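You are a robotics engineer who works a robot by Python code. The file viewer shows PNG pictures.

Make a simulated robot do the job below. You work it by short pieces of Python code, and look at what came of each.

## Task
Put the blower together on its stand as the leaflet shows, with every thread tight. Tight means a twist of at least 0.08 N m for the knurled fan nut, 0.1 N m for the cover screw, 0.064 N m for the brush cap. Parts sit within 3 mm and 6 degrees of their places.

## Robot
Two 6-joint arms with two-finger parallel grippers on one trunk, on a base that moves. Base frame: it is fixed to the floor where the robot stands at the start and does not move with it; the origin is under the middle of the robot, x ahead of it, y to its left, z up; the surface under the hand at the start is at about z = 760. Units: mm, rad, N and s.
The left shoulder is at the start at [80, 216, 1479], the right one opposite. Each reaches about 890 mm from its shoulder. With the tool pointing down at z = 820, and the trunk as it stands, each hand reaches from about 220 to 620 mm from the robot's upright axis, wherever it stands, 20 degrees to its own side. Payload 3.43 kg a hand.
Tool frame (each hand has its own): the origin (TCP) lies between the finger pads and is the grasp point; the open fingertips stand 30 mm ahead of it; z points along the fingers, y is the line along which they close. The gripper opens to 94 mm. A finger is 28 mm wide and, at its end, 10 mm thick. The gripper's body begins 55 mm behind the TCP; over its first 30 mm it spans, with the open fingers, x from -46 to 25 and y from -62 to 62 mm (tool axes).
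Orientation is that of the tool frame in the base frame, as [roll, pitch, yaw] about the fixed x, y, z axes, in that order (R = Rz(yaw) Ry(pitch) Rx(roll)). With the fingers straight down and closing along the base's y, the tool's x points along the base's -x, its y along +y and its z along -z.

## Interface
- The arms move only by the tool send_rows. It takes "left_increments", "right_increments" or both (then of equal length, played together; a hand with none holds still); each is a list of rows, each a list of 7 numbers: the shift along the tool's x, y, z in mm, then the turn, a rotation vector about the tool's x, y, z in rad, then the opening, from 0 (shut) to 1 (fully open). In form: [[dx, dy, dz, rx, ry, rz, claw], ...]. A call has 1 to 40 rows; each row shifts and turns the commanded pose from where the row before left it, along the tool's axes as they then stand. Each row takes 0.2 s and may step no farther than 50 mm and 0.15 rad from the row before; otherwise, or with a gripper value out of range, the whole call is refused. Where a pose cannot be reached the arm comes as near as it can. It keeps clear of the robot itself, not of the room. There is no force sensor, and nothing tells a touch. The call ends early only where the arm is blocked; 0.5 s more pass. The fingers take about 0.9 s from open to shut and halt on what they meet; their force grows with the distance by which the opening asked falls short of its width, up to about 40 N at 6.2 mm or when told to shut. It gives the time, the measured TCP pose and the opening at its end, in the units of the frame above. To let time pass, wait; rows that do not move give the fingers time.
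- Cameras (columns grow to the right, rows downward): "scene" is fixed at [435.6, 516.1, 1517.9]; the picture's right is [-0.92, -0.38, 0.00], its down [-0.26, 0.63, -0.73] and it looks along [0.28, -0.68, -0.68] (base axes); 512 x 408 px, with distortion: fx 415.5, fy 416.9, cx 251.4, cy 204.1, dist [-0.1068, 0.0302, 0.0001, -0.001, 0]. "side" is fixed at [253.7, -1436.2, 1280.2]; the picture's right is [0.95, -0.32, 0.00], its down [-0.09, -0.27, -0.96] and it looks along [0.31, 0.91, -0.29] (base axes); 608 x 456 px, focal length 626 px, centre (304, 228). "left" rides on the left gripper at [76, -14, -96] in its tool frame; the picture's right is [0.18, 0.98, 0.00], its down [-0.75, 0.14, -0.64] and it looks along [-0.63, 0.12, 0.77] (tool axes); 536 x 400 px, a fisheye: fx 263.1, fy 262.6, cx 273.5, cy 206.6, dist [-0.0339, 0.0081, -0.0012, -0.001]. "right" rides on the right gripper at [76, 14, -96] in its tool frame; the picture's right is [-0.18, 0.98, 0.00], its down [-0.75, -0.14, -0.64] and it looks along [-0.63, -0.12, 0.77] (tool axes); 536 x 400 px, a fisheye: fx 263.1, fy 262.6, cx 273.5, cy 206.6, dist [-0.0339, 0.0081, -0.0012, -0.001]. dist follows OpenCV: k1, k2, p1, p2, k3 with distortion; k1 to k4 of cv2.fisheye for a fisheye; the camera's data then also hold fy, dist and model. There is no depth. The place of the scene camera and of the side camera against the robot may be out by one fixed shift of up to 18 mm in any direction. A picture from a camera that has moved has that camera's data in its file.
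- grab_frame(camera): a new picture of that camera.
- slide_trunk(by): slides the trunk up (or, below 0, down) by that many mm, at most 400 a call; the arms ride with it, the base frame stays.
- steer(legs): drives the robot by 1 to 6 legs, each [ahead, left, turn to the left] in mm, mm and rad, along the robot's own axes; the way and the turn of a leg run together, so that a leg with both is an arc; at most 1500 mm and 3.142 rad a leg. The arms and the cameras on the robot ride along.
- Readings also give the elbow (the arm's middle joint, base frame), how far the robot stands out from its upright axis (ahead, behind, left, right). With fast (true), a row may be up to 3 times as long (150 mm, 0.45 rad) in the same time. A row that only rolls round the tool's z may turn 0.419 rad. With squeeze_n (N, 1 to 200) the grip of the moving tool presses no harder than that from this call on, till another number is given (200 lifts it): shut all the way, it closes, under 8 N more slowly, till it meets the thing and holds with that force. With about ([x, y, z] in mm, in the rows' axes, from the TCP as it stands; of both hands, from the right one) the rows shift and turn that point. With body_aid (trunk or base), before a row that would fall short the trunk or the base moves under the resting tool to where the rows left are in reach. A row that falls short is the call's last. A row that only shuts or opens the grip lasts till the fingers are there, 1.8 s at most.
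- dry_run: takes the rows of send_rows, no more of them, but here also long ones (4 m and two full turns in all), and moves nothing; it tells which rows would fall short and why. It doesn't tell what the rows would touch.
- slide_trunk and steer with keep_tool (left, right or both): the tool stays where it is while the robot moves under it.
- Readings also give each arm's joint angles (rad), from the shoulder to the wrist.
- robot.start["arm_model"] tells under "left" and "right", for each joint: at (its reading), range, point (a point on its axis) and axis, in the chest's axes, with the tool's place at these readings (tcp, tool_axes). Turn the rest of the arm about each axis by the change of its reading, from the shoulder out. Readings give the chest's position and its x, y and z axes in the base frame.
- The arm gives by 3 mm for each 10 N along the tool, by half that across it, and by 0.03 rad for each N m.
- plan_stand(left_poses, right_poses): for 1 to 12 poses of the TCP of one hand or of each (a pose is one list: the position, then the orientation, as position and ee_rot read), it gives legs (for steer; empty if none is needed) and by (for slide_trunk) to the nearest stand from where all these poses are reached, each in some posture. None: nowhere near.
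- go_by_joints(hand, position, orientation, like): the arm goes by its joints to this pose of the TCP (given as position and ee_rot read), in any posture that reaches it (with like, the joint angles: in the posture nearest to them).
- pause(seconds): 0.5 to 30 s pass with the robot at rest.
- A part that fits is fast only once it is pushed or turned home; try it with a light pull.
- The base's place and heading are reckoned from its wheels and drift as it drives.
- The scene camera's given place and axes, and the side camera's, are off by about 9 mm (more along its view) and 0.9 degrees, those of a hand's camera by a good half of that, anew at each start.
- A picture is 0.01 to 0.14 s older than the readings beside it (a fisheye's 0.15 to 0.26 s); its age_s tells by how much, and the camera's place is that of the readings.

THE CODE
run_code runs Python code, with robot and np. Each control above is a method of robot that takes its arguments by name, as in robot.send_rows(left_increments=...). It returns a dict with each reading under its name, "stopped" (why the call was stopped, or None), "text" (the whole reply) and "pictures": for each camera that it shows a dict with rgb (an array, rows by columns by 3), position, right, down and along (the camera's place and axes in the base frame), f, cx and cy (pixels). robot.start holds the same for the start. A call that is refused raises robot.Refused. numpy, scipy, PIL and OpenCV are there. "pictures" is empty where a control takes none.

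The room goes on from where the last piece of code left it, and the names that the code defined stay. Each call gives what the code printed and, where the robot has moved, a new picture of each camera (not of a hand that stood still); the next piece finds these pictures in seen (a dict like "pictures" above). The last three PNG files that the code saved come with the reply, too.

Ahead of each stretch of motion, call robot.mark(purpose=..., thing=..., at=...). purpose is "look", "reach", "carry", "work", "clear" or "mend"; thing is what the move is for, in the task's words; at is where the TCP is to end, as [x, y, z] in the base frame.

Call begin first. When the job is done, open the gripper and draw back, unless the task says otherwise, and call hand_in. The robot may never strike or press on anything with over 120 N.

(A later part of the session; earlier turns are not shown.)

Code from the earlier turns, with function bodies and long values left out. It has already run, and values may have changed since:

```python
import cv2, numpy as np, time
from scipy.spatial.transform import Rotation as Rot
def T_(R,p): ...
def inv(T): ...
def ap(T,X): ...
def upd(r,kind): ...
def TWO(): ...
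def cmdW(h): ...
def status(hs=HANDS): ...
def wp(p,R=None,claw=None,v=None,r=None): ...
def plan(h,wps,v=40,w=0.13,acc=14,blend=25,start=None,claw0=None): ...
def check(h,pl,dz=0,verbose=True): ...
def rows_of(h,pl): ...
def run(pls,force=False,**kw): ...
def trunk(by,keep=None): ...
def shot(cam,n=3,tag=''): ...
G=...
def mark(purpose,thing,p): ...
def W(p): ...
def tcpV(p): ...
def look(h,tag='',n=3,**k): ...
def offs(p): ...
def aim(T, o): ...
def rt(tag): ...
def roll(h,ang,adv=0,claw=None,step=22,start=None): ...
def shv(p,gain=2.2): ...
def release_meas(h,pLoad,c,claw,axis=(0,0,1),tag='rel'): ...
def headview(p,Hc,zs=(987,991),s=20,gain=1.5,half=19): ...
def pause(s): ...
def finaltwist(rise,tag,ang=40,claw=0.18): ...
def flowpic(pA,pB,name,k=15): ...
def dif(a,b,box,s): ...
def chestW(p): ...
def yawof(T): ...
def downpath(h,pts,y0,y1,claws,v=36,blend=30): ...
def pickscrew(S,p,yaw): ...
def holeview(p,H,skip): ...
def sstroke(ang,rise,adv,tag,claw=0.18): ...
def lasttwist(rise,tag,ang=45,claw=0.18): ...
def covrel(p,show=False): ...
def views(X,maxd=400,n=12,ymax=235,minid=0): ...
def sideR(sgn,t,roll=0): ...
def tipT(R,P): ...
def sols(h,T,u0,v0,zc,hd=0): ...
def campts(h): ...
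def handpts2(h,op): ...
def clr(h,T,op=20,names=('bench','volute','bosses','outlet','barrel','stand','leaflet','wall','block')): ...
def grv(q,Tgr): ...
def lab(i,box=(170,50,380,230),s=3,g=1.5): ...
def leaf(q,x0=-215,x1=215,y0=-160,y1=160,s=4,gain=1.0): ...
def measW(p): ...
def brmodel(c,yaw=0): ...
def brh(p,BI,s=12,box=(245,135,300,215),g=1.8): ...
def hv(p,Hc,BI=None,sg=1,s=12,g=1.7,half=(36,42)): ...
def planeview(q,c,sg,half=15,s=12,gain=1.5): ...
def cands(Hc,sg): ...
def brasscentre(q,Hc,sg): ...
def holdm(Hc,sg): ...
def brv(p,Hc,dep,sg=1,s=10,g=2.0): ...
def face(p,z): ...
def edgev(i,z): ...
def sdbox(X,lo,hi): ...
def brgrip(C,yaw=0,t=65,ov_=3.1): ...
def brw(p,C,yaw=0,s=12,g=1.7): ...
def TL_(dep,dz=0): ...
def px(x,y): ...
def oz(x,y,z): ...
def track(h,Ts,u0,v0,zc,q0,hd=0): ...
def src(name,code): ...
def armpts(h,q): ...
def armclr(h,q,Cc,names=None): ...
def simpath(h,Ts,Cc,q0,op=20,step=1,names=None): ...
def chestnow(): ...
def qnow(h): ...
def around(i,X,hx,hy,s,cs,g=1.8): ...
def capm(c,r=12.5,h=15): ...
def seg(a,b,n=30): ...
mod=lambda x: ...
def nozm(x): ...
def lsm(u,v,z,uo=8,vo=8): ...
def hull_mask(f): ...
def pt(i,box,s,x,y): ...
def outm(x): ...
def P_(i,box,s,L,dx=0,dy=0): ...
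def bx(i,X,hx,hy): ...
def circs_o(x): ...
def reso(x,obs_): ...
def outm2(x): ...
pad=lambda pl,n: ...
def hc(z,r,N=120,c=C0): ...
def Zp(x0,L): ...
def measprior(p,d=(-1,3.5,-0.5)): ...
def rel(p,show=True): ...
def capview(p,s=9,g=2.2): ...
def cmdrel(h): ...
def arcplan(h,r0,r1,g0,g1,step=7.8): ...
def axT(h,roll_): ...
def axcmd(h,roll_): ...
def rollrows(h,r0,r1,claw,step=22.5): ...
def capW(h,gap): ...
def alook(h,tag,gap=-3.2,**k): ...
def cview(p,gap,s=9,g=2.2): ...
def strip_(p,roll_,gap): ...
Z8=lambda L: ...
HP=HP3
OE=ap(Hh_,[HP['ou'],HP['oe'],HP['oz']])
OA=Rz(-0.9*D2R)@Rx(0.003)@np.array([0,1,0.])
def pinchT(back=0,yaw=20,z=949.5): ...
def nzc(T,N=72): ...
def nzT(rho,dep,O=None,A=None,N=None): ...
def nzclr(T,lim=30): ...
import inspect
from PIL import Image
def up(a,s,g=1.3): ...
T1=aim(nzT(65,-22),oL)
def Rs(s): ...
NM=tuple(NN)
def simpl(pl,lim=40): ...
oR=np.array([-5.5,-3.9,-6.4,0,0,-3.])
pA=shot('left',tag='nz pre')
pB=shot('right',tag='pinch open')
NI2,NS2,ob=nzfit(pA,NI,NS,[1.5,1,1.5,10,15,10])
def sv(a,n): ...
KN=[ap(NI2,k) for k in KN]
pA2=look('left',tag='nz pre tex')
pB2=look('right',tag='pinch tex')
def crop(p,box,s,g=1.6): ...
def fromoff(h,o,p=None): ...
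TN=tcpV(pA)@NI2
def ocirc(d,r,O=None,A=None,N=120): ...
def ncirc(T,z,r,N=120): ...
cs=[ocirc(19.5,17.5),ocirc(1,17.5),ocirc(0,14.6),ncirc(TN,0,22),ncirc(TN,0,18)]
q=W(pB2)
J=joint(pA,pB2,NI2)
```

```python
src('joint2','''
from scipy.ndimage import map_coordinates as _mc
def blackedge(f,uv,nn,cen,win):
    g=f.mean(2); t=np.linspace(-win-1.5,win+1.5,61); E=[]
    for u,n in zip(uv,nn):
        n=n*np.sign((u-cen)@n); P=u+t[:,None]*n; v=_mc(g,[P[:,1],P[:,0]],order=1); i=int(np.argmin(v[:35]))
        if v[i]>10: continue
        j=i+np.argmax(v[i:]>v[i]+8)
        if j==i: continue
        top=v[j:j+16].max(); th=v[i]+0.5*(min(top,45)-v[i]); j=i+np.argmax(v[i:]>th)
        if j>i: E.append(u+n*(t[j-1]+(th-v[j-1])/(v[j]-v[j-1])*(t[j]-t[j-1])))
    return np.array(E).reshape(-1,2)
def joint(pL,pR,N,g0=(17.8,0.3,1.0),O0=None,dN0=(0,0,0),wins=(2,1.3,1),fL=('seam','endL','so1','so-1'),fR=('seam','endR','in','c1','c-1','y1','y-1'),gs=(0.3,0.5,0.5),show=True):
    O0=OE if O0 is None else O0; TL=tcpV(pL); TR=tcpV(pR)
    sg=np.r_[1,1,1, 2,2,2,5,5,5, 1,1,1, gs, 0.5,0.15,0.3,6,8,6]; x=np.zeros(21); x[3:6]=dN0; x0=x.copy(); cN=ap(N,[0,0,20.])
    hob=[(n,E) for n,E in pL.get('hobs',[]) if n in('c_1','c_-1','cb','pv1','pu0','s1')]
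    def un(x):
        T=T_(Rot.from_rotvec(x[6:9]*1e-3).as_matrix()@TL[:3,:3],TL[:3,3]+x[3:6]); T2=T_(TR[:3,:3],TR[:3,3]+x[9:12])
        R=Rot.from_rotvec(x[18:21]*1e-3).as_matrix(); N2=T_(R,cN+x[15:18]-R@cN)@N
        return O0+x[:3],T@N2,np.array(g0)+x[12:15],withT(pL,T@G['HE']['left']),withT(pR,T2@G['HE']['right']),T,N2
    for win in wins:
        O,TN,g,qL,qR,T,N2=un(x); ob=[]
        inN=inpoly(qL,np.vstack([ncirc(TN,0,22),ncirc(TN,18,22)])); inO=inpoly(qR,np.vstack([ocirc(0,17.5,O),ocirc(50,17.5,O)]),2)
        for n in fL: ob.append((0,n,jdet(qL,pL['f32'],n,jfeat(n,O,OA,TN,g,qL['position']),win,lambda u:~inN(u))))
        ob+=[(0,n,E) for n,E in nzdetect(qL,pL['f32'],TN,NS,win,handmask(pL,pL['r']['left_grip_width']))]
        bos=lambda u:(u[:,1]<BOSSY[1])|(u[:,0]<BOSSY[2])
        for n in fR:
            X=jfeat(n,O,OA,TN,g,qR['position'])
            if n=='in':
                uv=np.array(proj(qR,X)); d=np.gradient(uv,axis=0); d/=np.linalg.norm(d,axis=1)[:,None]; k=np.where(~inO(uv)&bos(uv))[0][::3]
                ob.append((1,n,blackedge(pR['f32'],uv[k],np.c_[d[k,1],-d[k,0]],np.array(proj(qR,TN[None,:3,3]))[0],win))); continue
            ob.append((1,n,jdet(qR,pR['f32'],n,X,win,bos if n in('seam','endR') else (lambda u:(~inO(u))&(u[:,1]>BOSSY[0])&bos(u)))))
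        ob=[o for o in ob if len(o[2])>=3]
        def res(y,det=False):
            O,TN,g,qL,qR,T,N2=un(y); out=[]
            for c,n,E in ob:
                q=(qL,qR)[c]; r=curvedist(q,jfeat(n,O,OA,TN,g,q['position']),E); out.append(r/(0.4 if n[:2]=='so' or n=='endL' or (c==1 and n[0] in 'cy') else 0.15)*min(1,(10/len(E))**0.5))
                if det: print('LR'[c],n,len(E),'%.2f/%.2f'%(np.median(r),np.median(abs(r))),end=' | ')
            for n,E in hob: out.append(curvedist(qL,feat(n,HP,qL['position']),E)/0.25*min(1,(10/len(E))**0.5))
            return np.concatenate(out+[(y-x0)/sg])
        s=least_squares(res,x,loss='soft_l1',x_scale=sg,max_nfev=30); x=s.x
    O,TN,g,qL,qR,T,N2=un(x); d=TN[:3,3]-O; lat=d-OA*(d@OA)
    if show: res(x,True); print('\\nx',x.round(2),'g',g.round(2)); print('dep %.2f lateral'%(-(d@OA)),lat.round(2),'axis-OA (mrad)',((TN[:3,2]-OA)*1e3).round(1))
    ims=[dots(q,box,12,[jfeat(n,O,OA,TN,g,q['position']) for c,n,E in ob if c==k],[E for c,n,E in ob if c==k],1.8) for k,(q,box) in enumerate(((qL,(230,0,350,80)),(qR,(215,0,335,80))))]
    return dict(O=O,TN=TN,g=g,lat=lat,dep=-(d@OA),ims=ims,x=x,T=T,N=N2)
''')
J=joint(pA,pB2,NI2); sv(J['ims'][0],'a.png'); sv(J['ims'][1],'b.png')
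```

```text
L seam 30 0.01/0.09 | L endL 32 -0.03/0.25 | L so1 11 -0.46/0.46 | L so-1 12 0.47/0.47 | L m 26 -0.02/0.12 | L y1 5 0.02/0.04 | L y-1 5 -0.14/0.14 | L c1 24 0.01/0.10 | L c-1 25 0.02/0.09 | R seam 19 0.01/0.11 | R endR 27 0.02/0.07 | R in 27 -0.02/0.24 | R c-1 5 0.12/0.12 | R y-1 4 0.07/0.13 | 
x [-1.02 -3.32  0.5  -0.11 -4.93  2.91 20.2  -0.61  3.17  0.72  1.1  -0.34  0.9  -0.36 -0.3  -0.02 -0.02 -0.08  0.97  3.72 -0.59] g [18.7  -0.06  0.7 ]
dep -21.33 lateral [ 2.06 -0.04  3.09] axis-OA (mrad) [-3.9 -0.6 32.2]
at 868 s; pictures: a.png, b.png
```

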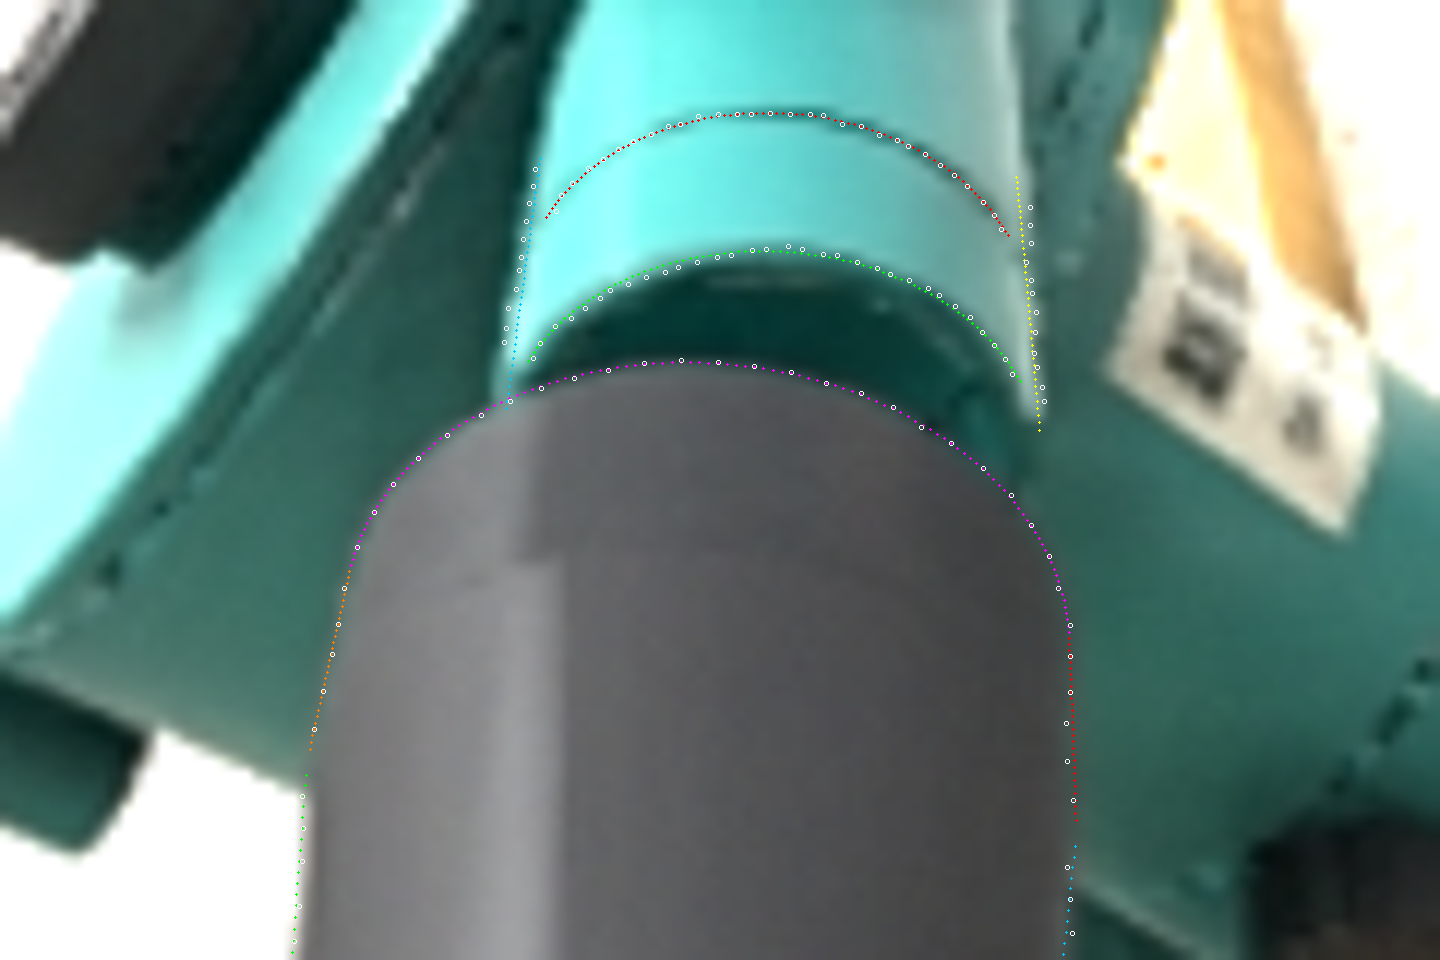

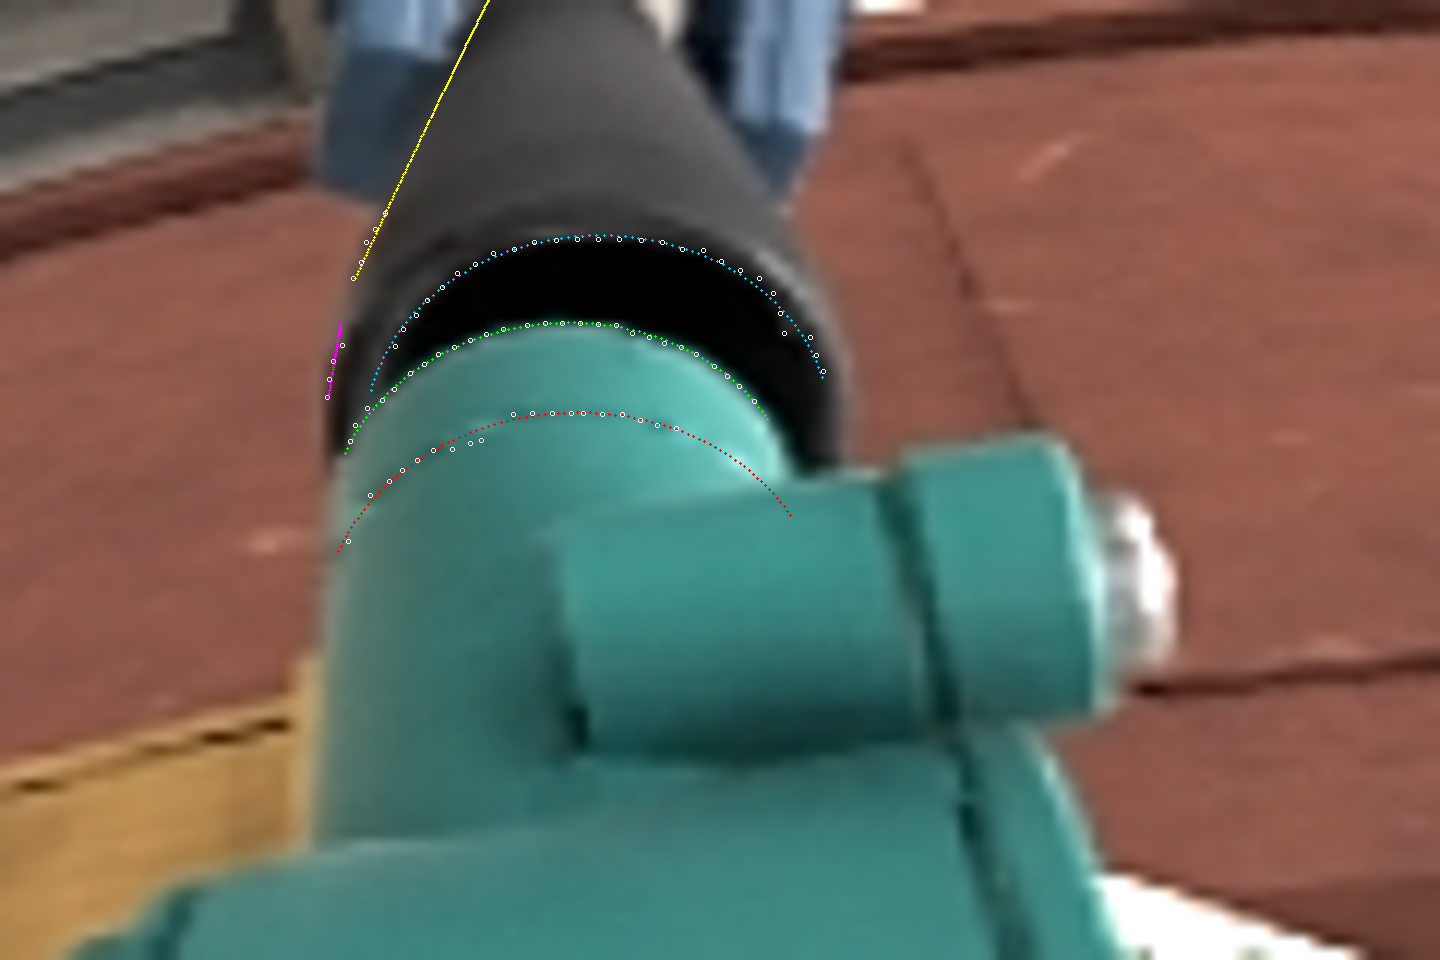

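```python
def about(T,c,rv,dp): 
    R=Rot.from_rotvec(np.array(rv,float)).as_matrix(); return T_(R,c+np.array(dp,float)-R@c)@T
C=cmdW('left'); M=(C@NI2)[:3,3]
Tn=about(C,M,[-0.010,0,0],-J['lat']-OA*16.3)
pl=plan('left',[wp(Tn[:3,3],Tn[:3,:3],v=7)])
CR=cmdW('right'); pr=[(CR,0.6),(CR,0.5),(CR,0.0)]
print(len(pl))
mark('carry','nozzle',Tn[:3,3])
both({'left':pl,'right':pr},still=4); status()
pA=shot('left',tag='nz near'); pB=look('right',tag='pinch closed')
pA['T']=fromoff('left',[-2,1,4,10,3.5,-3])@G['HE']['left']
print(hloc2(pA,fromoff('left',[-2,1,4,10,3.5,-3]),KN,wins=(4,2.5,1.5,0.8),sig=(2,2,2,4,4,4),names=['s1','b_1','b_-1','c_1','c_-1','cb','pv1','pu0','v_-1']),offs(pA).round(2))
sv(crop(pA,(230,0,350,80),12),'a.png'); sv(crop(pB,(215,0,335,80),12,2.2),'b.png'); sv(hshow(pA),'c.png')
```

```text
3
left cmd [-51.92 228.46 951.67] meas-cmd [ 3.3  15.5   8.04] rot(mrad,W) [ 18.3   3.7 -11.4] grip 29.4 q [0.761, -0.243, 0.0, 2.03, 1.389, -1.88, 0.513]
right cmd [-38.74 -59.92 955.9 ] meas-cmd [-4.31 -6.58 -4.88] rot(mrad,W) [ 3.  -4.2  0.1] grip 56.8 q [0.281, -0.36, 0.0, 1.932, 1.576, -1.471, 0.0]
t 869.3 chest [-415.47   20.84 1337.45]
pic 524 right n 28 rms 0.11 sd [0.53 0.41 0.42] tcp [-43.86 -64.82 951.36] vis-meas [-0.8  1.7  0.3 -1.2  1.  -0.4] vis-cmd [-5.1 -4.9 -4.5  1.9 -3.2 -0.3]
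(45, 0.15) [-2.04 -2.79  3.01  8.01 -4.18  6.43]
at 869 s; pictures: scene, right, side, a.png, b.png, c.png
```

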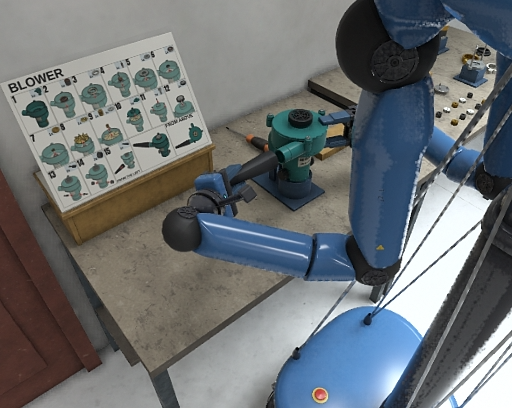

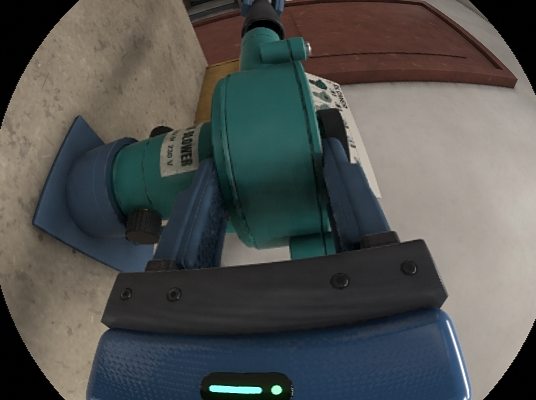

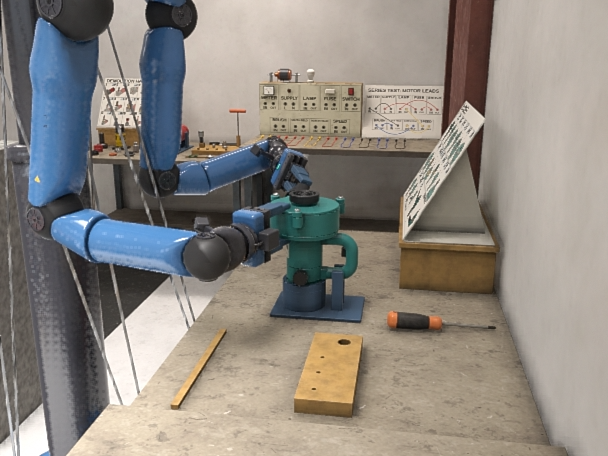

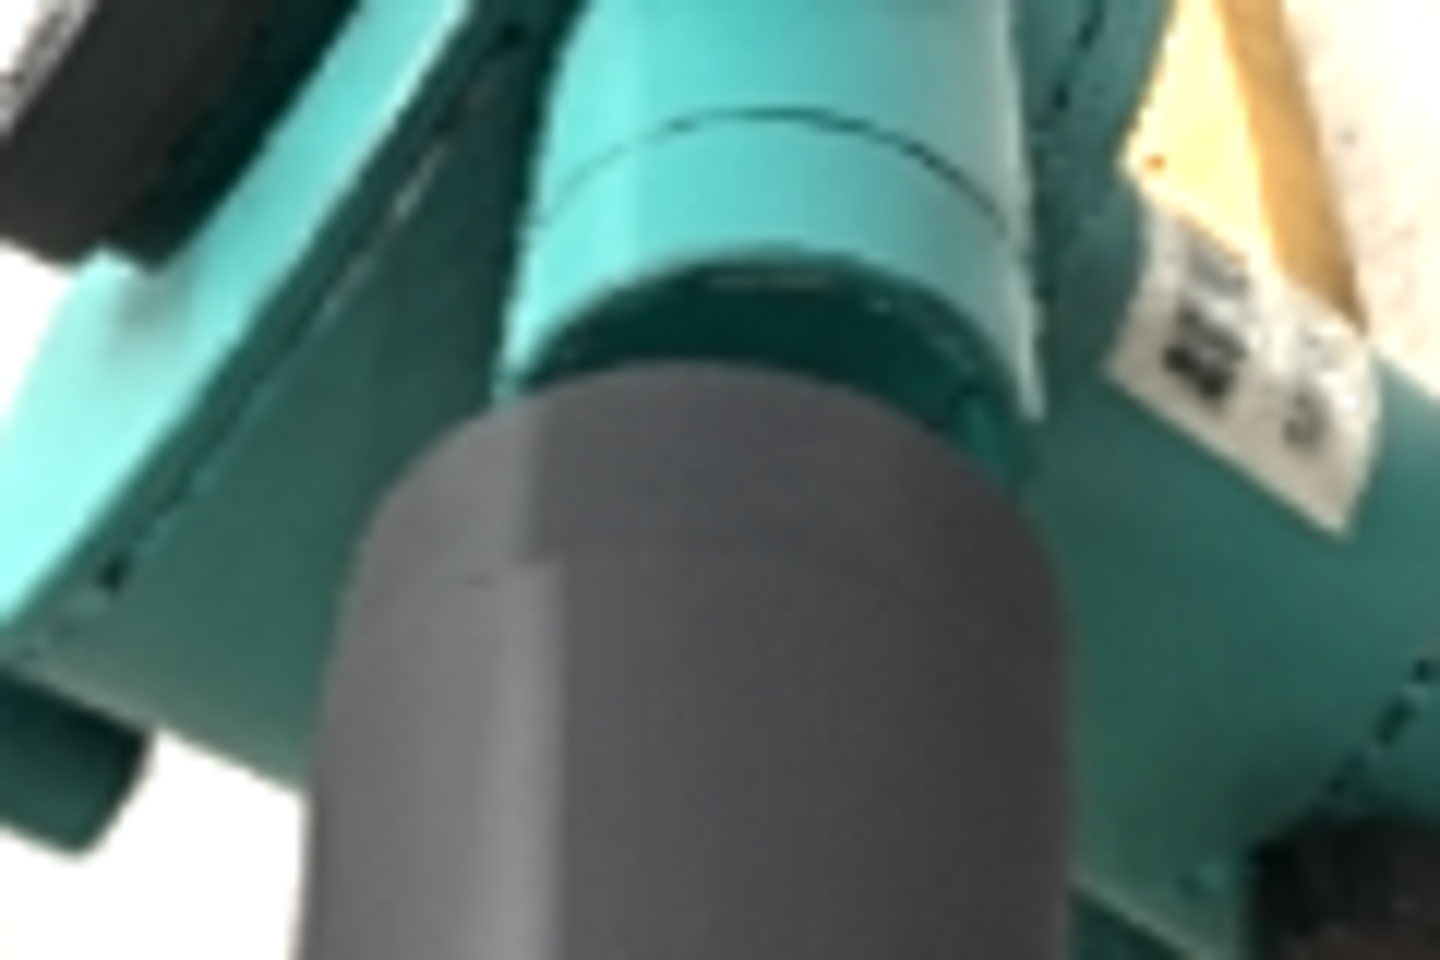

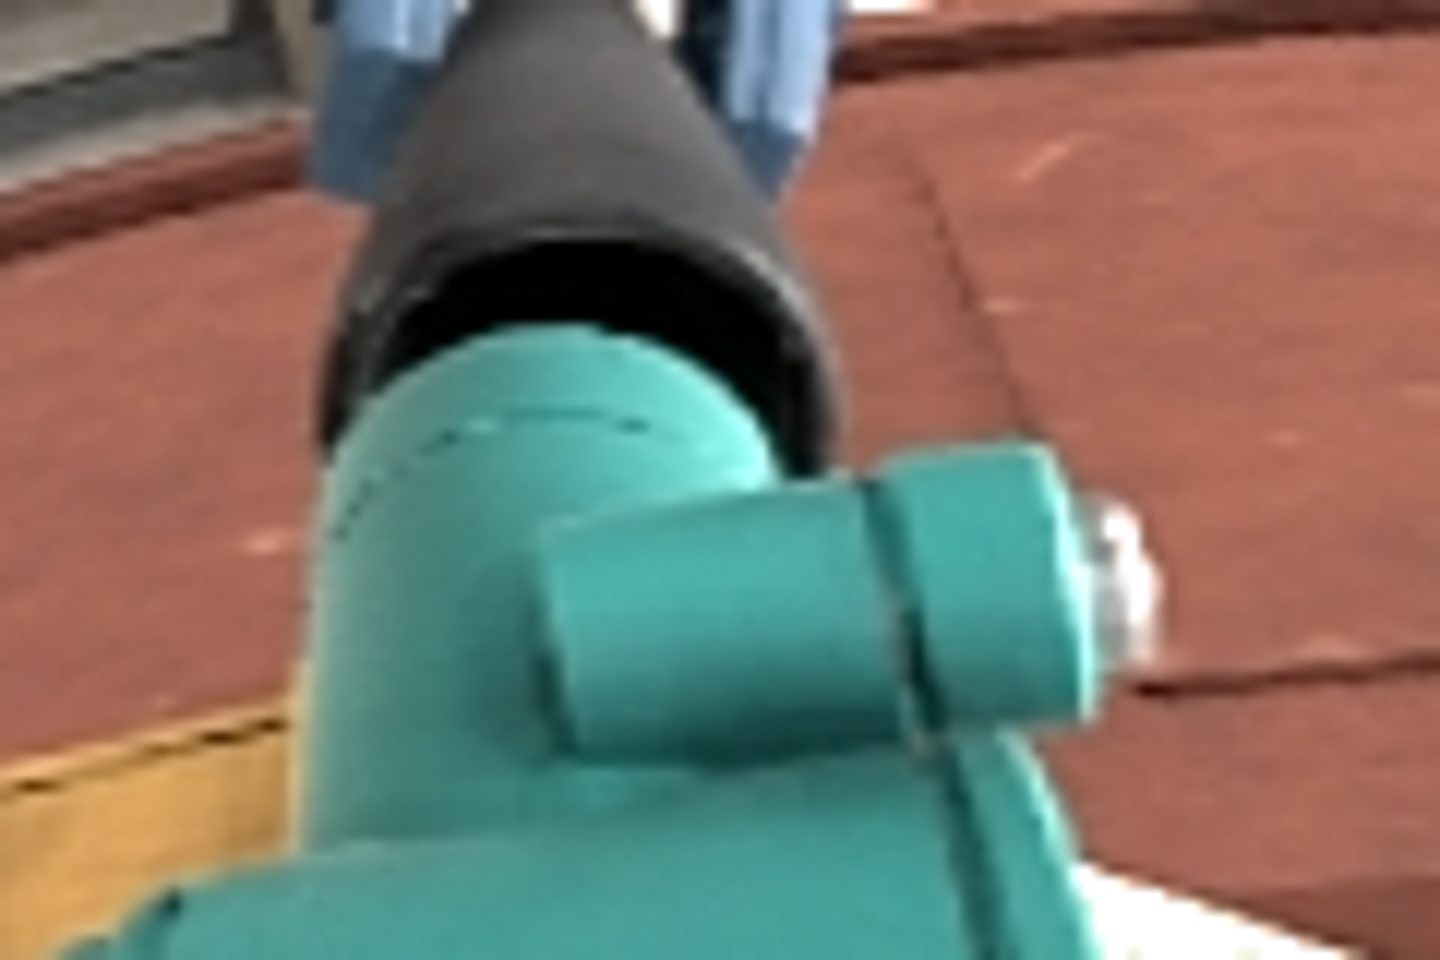

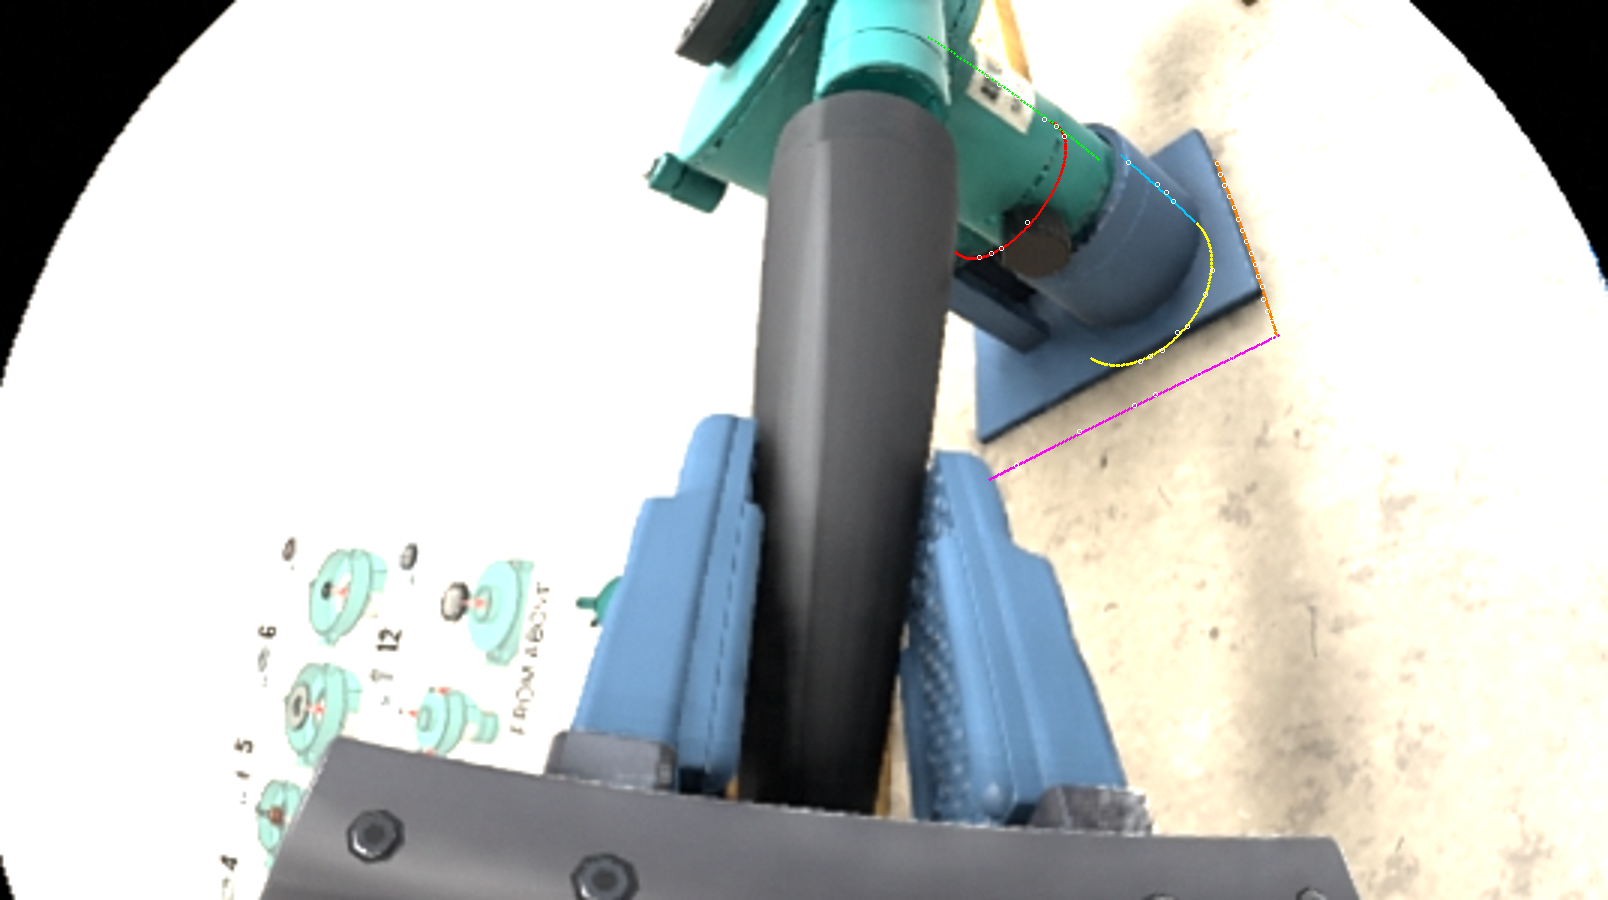

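```python
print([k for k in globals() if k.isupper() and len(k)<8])
print({k:type(v).__name__ for k,v in G.items()})
import dis,io
s=io.StringIO(); dis.dis(run,file=s); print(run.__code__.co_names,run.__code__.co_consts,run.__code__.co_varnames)
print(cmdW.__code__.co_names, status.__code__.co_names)
```

```text
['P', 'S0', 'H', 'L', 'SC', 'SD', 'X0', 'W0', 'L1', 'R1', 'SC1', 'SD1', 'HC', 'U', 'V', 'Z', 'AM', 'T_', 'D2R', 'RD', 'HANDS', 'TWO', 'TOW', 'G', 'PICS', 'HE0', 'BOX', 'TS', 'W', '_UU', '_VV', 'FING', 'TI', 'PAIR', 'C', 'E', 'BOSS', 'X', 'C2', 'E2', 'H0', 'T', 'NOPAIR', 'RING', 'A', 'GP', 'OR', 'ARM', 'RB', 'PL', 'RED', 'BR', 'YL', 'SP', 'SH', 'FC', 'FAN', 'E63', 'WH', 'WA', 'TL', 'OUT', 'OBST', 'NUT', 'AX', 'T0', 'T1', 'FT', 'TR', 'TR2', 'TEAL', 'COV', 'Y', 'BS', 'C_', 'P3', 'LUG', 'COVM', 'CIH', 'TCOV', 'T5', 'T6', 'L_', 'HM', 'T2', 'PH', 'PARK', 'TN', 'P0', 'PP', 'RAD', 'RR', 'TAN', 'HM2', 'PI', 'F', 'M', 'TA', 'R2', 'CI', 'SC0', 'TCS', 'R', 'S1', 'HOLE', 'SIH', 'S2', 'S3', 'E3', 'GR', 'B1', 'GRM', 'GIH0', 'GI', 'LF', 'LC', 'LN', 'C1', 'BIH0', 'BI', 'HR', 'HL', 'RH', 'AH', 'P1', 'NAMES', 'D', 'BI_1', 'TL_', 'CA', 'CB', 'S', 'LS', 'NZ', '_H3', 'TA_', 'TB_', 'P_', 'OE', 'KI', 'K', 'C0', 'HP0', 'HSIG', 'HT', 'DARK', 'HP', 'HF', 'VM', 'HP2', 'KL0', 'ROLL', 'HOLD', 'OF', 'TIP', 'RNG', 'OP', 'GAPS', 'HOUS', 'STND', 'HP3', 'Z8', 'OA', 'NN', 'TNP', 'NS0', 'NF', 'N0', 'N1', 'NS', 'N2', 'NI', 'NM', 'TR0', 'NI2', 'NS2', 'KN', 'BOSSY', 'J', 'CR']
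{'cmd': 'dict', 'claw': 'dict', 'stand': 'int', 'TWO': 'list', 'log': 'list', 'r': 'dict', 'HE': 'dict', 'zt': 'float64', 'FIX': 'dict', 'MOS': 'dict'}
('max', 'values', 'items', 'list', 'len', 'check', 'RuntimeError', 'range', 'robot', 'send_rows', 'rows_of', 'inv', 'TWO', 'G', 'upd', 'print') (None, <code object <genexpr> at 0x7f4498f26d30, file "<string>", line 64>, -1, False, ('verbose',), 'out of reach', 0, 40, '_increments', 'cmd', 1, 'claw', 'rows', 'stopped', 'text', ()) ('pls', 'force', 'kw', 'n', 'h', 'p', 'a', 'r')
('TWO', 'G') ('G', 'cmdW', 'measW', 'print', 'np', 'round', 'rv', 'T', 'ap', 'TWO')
at 869 s; pictures: none, as the robot has not moved
```

```python
print(G['log'][-1] if len(str(G['log'][-1]))<3000 else str(G['log'][-1])[:3000]); print(G['r'].get('text')); print(G['r'].get('stopped'))
print([ (T[:3,3].round(2),c) for T,c in pl])
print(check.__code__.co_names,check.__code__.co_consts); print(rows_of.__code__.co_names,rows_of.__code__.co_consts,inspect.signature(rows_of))
```

```text
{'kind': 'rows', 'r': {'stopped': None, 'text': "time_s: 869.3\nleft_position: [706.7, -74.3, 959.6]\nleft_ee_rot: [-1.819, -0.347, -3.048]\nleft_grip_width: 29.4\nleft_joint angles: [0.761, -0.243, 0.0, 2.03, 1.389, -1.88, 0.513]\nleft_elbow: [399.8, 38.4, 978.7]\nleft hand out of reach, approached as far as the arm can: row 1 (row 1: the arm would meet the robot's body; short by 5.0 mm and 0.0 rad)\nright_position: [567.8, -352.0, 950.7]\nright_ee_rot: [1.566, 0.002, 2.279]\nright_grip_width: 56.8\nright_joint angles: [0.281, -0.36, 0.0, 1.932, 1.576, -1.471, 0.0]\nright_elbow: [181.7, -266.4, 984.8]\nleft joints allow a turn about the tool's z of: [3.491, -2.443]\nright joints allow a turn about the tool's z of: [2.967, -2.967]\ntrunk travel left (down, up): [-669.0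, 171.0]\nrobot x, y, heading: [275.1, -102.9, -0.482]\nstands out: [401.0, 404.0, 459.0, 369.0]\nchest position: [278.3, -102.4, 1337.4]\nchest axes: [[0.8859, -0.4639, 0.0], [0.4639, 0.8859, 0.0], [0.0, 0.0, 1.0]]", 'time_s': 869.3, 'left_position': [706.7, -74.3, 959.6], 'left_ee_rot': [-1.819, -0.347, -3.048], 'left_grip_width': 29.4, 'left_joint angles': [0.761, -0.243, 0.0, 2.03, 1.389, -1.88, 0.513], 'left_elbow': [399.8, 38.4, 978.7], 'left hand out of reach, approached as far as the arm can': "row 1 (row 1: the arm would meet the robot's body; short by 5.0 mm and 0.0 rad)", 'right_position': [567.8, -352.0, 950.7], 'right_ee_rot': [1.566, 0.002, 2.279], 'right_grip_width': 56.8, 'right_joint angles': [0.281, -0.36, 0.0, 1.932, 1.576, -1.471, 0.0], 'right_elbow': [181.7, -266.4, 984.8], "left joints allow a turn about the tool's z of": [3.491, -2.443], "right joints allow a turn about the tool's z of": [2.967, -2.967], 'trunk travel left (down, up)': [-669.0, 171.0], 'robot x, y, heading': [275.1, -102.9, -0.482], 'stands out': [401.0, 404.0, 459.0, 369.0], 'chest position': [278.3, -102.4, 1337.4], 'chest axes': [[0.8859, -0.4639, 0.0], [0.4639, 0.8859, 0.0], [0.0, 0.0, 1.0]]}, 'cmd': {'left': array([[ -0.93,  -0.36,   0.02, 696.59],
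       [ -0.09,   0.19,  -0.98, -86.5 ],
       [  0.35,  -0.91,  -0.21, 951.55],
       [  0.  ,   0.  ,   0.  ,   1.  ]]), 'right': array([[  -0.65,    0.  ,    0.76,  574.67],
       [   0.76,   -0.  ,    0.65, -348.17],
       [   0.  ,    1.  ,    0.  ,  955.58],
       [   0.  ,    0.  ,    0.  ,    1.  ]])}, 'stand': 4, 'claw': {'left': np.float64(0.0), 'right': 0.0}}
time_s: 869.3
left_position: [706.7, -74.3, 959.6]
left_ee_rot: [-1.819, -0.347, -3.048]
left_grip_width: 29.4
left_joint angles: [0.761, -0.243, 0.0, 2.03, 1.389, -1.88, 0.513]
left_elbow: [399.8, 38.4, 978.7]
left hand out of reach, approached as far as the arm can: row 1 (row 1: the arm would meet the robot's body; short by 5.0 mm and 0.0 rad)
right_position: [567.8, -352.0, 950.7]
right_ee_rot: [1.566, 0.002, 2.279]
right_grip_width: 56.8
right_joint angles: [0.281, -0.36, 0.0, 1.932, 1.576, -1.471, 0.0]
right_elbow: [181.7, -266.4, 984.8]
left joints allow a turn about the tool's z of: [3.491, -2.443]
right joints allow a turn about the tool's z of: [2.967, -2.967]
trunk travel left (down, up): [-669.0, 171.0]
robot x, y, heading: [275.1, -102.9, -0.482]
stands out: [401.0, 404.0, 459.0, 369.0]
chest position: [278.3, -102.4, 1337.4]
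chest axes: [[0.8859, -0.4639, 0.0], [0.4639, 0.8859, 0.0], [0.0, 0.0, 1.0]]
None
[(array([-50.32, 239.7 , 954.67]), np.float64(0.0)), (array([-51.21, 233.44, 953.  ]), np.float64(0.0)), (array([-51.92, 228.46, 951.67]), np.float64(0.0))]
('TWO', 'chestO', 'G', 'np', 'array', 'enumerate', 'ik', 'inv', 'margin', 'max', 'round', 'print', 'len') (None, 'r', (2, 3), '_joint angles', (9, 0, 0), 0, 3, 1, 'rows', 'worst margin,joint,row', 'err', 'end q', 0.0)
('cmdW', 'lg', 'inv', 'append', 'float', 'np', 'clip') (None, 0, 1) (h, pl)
at 869 s; pictures: none, as the robot has not moved
```

```python
G['cmd']['left']=inv(TWO())@T1; G['claw']['right']=0.6
status()
oL=np.array([-2.0,1.0,4.0,10,3.5,-3.])
def dry(h,pl,**kw):
    r=robot.dry_run(**{h+'_increments':rows_of(h,pl)},**kw); return r['text']
def nzpath(seq,N=None,o=None):
    """seq of (rho,dep); rows at most 7 deg / 6 mm apart"""
    o=oL if o is None else o; out=[]
    for (r0,d0),(r1,d1) in zip(seq[:-1],seq[1:]):
        n=int(np.ceil(max(abs(r1-r0)/7,abs(d1-d0)/6,1)))
        out+=[(aim(nzT(r0+(r1-r0)*s,d0+(d1-d0)*s,N=NI2 if N is None else N),o),0.0) for s in np.arange(1,n+1)/n]
    return out
for rho in (45,30,15):
    pl=nzpath([(65,-22),(rho,-20),(rho,26),(rho+42,26)])
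    print(rho,len(pl),dry('left',pl)); 
    simpath('left',[T for T,c in pl],chestnow(),qnow('left'),30,4,NM)
```

```text
left cmd [-49.61 244.67 956.  ] meas-cmd [ 0.99 -0.71  3.71] rot(mrad,W) [  8.3   3.7 -11.4] grip 29.4 q [0.761, -0.243, 0.0, 2.03, 1.389, -1.88, 0.513]
right cmd [-38.74 -59.92 955.9 ] meas-cmd [-4.31 -6.58 -4.88] rot(mrad,W) [ 3.  -4.2  0.1] grip 56.8 q [0.281, -0.36, 0.0, 1.932, 1.576, -1.471, 0.0]
t 869.3 chest [-415.47   20.84 1337.45]
45 17 left hand would fall short: row 13, 14, 15, 16, 17 (row 13: the arm would meet the robot's body; short by 1.0 mm and 0.122 rad; the last pose is in reach with the trunk moved by 150.0 mm; with body_aid the robot looks for a place from which the rows are in reach)
0 [-50. 245. 954.] e 0.0 m 0.11 j5 dq 0.00 [ 0.76 -0.24  0.    2.03  1.35 -1.9   0.61] {} {}
4 [-49. 232. 956.] e 0.0 m 0.08 j5 dq 0.02 [ 0.68 -0.22  0.    2.08  1.27 -1.93  0.87] {} {}
8 [-49. 209. 956.] e 0.0 m 0.15 j5 dq 0.02 [ 0.61 -0.26  0.    2.11  1.25 -1.86  0.89] {} {}
12 [-51. 197. 953.] e 0.0 m 0.26 j5 dq 0.14 [ 0.61 -0.33  0.    2.09  1.33 -1.75  0.61] {} {}
16 [-53. 197. 948.] e 0.0 m 0.32 j5 dq 0.14 [ 0.66 -0.36  0.    1.94  1.55 -1.69  0.04] {} {}
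30 19 left hand would fall short: row 5, 16, 17, 18, 19 (row 5: joint 5 at its end (1 is at the shoulder); short by 1.0 mm and 0.105 rad; the last pose is in reach with the trunk moved by -150.0 mm; with body_aid the robot looks for a place from which the rows are in reach)
0 [-50. 245. 954.] e 0.0 m 0.11 j5 dq 0.00 [ 0.76 -0.24  0.    2.03  1.35 -1.9   0.62] {} {}
4 [-46. 243. 958.] e 0.0 m -0.04 j5 dq 0.13 [ 0.66 -0.13  0.    2.06  1.21 -2.05  1.14] {} {}
8 [-46. 220. 958.] e 0.0 m 0.02 j5 dq 0.02 [ 0.59 -0.17  0.    2.1   1.2  -1.99  1.16] {} {}
12 [-47. 197. 958.] e 0.0 m 0.08 j5 dq 0.02 [ 0.52 -0.21  0.    2.13  1.19 -1.93  1.19] {} {}
16 [-51. 197. 953.] e 0.0 m 0.25 j5 dq 0.14 [ 0.61 -0.32  0.    2.1   1.32 -1.76  0.63] {} {}
18 [-52. 197. 951.] e 0.0 m 0.30 j5 dq 0.14 [ 0.64 -0.36  0.    2.04  1.43 -1.71  0.35] {} {}
15 22 left hand would fall short: row 6, 7, 8, 19, 20, 21, 22 (row 6: joint 5 at its end (1 is at the shoulder); short by 1.0 mm and 0.087 rad; the last pose is in reach with the trunk moved by -100.0 mm; with body_aid the robot looks for a place from which the rows are in reach)
0 [-50. 245. 953.] e 0.0 m 0.11 j5 dq 0.00 [ 0.76 -0.24  0.    2.02  1.35 -1.9   0.6 ] {} {}
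4 [-47. 244. 957.] e 0.0 m -0.02 j5 dq 0.12 [ 0.67 -0.15  0.    2.06  1.23 -2.02  1.07] {} {}
8 [-43. 237. 959.] e 0.0 m -0.12 j5 dq 0.01 [ 0.59 -0.07  0.    2.04  1.18 -2.13  1.41] {} {}
12 [-43. 214. 959.] e 0.0 m -0.07 j5 dq 0.02 [ 0.52 -0.1   0.    2.07  1.17 -2.08  1.44] {} {}
16 [-45. 197. 958.] e 0.0 m 0.02 j5 dq 0.13 [ 0.5  -0.16  0.    2.11  1.17 -1.99  1.33] {} {}
20 [-50. 197. 955.] e 0.0 m 0.21 j5 dq 0.14 [ 0.59 -0.3   0.    2.12  1.27 -1.8   0.8 ] {} {}
21 [-51. 197. 954.] e 0.0 m 0.25 j5 dq 0.14 [ 0.61 -0.32  0.    2.1   1.32 -1.76  0.65] {} {}
at 869 s; pictures: scene, side
```

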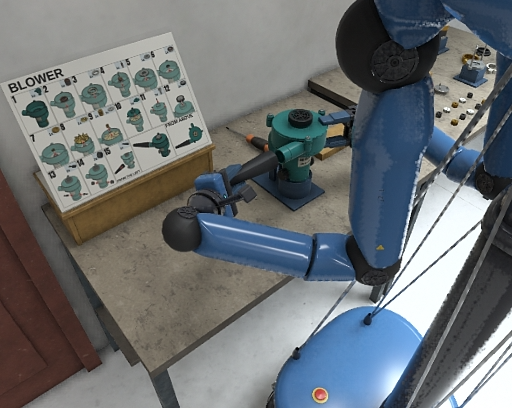

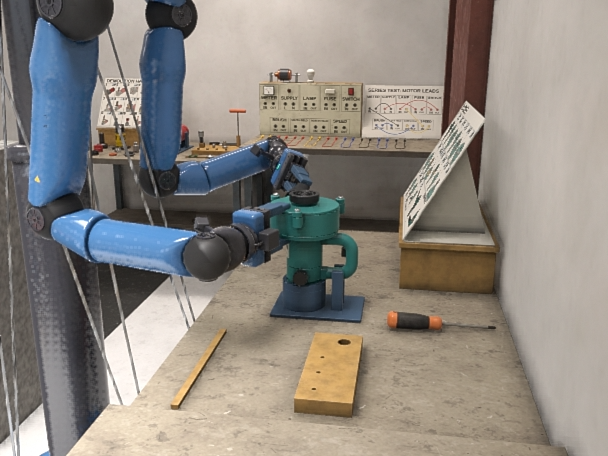

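```python
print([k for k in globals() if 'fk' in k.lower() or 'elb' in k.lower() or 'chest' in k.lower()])
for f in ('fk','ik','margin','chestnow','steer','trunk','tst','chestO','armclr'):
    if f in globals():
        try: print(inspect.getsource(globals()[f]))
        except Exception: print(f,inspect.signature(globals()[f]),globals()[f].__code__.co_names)
am=robot.start['arm_model']['left']; print(am)
def ee(T):
    To=inv(TWO())@T; return list(To[:3,3])+list(Rot.from_matrix(To[:3,:3]).as_euler('xyz'))
for lo,hi in ((65,107),(50,92),(40,82)):
    L_=[ee(aim(nzT(r_,d_,N=NI2),oL)) for r_,d_ in ((65,-22),(lo,-20),(lo,0),(lo,32),((lo+hi)/2,32),(hi,32),(hi,10))]
    r=robot.plan_stand(left_poses=L_,right_poses=[ee(cmdW('right'))]); print(lo,hi,r['text'])
```

```text
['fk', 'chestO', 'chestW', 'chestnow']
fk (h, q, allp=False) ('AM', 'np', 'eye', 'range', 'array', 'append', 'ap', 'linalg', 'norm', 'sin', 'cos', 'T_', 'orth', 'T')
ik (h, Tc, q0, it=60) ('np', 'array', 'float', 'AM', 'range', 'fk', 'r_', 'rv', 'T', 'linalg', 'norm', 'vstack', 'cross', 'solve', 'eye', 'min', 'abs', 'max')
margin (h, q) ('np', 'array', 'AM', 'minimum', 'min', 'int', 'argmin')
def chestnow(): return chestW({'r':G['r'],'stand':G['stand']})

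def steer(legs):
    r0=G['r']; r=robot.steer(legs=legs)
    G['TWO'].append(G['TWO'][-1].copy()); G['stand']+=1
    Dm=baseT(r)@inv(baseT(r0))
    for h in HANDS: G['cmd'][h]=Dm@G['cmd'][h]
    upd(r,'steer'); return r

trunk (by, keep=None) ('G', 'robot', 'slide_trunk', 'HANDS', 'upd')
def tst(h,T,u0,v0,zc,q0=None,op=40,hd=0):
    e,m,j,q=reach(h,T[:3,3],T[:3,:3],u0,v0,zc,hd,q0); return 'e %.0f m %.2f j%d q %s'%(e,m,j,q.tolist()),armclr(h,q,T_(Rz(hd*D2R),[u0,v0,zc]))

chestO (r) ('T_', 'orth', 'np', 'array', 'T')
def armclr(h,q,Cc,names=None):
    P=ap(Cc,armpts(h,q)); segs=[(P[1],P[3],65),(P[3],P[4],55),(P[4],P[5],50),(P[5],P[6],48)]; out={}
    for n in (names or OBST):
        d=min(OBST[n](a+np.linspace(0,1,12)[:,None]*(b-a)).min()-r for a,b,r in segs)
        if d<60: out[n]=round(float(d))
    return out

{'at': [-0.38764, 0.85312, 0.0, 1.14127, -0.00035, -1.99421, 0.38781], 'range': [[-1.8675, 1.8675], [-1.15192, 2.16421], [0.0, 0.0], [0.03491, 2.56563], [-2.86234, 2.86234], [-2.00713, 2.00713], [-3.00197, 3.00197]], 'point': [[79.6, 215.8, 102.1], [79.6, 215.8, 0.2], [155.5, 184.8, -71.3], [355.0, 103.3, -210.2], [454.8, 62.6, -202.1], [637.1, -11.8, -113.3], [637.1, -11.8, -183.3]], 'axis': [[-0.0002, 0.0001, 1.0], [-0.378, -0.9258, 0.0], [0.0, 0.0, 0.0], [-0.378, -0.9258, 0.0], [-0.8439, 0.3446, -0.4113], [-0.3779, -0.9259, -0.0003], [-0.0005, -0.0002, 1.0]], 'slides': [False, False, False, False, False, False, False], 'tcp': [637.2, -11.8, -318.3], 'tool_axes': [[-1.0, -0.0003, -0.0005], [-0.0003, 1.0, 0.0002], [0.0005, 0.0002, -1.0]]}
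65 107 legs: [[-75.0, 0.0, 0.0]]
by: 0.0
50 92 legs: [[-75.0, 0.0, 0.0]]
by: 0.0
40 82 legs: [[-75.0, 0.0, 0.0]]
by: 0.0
at 869 s; pictures: scene, side
```

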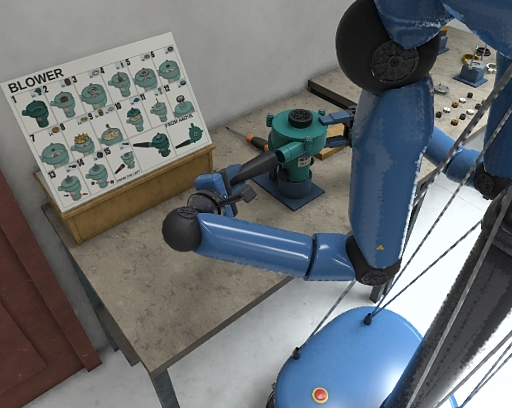

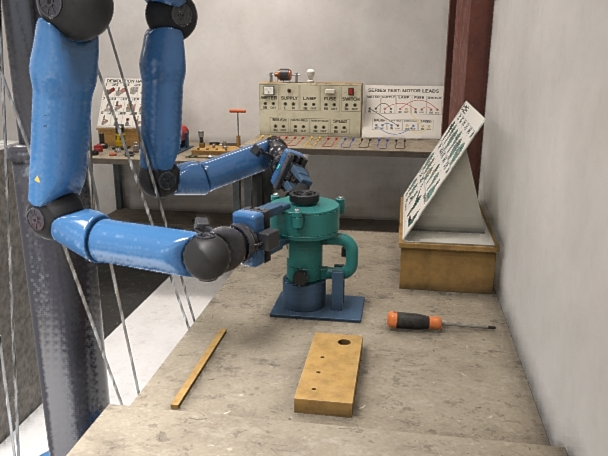

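```python
def shifted(h,pl,d):
    C=cmdW(h); c=pl[0][1]; S_=T_(np.eye(3),d); return [(T_(np.eye(3),np.array(d)*s)@C,c) for s in (0.25,0.5,0.75,1)]+[(S_@T,c) for T,c in pl]
for du in (80,):
  for rho in (65,55):
    pl=nzpath([(65,-22),(rho,-18),(rho,36),(rho+49,36),(rho+49,5)])
    print(du,rho,len(pl),dry('left',shifted('left',pl,[du,0,0])))
    simpath('left',[T for T,c in pl],T_(np.eye(3),[-du,0,0])@chestnow(),qnow('left'),30,4,NM)
  pr=[(cmdW('right'),0.72),(aim(pinchT(-10,22),oR),0.72),(aim(pinchT(30,22),oR),0.72),(aim(pinchT(70,22),oR),0.72),(aim(pinchT(110,22),oR),0.72)]
  print(dry('right',shifted('right',pr,[du,0,0]))); simpath('right',[T for T,c in pr],T_(np.eye(3),[-du,0,0])@chestnow(),qnow('right'),68,1,NM)
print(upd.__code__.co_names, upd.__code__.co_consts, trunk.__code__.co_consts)
print([ (i,l['kind']) for i,l in enumerate(G['log']) if l['kind']!='rows' and l['kind']!='shot'][-20:])
```

```text
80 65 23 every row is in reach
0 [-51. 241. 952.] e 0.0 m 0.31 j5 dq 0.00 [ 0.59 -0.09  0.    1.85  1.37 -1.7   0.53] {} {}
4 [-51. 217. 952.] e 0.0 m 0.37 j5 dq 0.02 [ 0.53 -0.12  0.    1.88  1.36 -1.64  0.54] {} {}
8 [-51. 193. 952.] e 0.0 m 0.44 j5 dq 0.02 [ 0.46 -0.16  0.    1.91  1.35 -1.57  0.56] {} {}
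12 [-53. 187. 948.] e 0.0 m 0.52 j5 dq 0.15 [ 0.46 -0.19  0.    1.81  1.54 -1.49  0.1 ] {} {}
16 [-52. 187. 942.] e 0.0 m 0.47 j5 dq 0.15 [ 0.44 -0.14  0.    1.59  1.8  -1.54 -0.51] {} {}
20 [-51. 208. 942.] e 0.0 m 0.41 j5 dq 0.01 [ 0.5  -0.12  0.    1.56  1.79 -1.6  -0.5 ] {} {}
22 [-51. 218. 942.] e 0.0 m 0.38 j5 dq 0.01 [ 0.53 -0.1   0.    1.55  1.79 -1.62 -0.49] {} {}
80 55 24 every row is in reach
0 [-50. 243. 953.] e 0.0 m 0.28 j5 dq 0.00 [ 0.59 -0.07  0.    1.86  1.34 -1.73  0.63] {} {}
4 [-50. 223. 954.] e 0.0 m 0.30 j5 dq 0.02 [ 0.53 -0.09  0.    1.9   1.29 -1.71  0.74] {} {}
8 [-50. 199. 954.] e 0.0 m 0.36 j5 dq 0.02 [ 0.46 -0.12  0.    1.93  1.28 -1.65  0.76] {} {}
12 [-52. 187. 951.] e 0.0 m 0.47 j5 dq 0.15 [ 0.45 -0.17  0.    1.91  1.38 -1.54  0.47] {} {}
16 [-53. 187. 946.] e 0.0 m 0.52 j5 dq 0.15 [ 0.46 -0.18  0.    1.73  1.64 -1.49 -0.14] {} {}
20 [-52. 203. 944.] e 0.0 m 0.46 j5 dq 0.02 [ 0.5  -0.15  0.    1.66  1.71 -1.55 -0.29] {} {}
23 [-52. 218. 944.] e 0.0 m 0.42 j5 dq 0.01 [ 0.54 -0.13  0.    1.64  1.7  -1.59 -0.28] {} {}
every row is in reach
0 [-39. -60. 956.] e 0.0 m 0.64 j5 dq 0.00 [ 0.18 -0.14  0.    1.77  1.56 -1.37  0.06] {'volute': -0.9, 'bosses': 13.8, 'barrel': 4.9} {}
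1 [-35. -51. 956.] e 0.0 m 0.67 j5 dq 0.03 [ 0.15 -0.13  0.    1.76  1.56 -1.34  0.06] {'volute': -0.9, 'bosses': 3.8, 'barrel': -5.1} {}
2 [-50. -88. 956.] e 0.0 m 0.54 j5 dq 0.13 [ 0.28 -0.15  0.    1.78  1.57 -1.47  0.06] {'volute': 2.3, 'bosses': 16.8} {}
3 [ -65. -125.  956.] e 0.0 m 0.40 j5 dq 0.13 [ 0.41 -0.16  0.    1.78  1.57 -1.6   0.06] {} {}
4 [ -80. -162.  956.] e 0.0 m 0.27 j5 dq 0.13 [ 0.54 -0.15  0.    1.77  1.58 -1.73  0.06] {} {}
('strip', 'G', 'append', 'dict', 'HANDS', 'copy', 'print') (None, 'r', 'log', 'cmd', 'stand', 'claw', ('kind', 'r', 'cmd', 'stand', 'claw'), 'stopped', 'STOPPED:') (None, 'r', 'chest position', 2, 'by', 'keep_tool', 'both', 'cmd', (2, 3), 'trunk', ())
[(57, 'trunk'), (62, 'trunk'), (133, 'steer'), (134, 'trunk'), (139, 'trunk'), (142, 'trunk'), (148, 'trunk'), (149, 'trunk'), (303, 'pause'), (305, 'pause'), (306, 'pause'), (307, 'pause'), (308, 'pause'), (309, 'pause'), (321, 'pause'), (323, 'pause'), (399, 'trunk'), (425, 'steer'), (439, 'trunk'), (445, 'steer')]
at 869 s; pictures: scene, side
```

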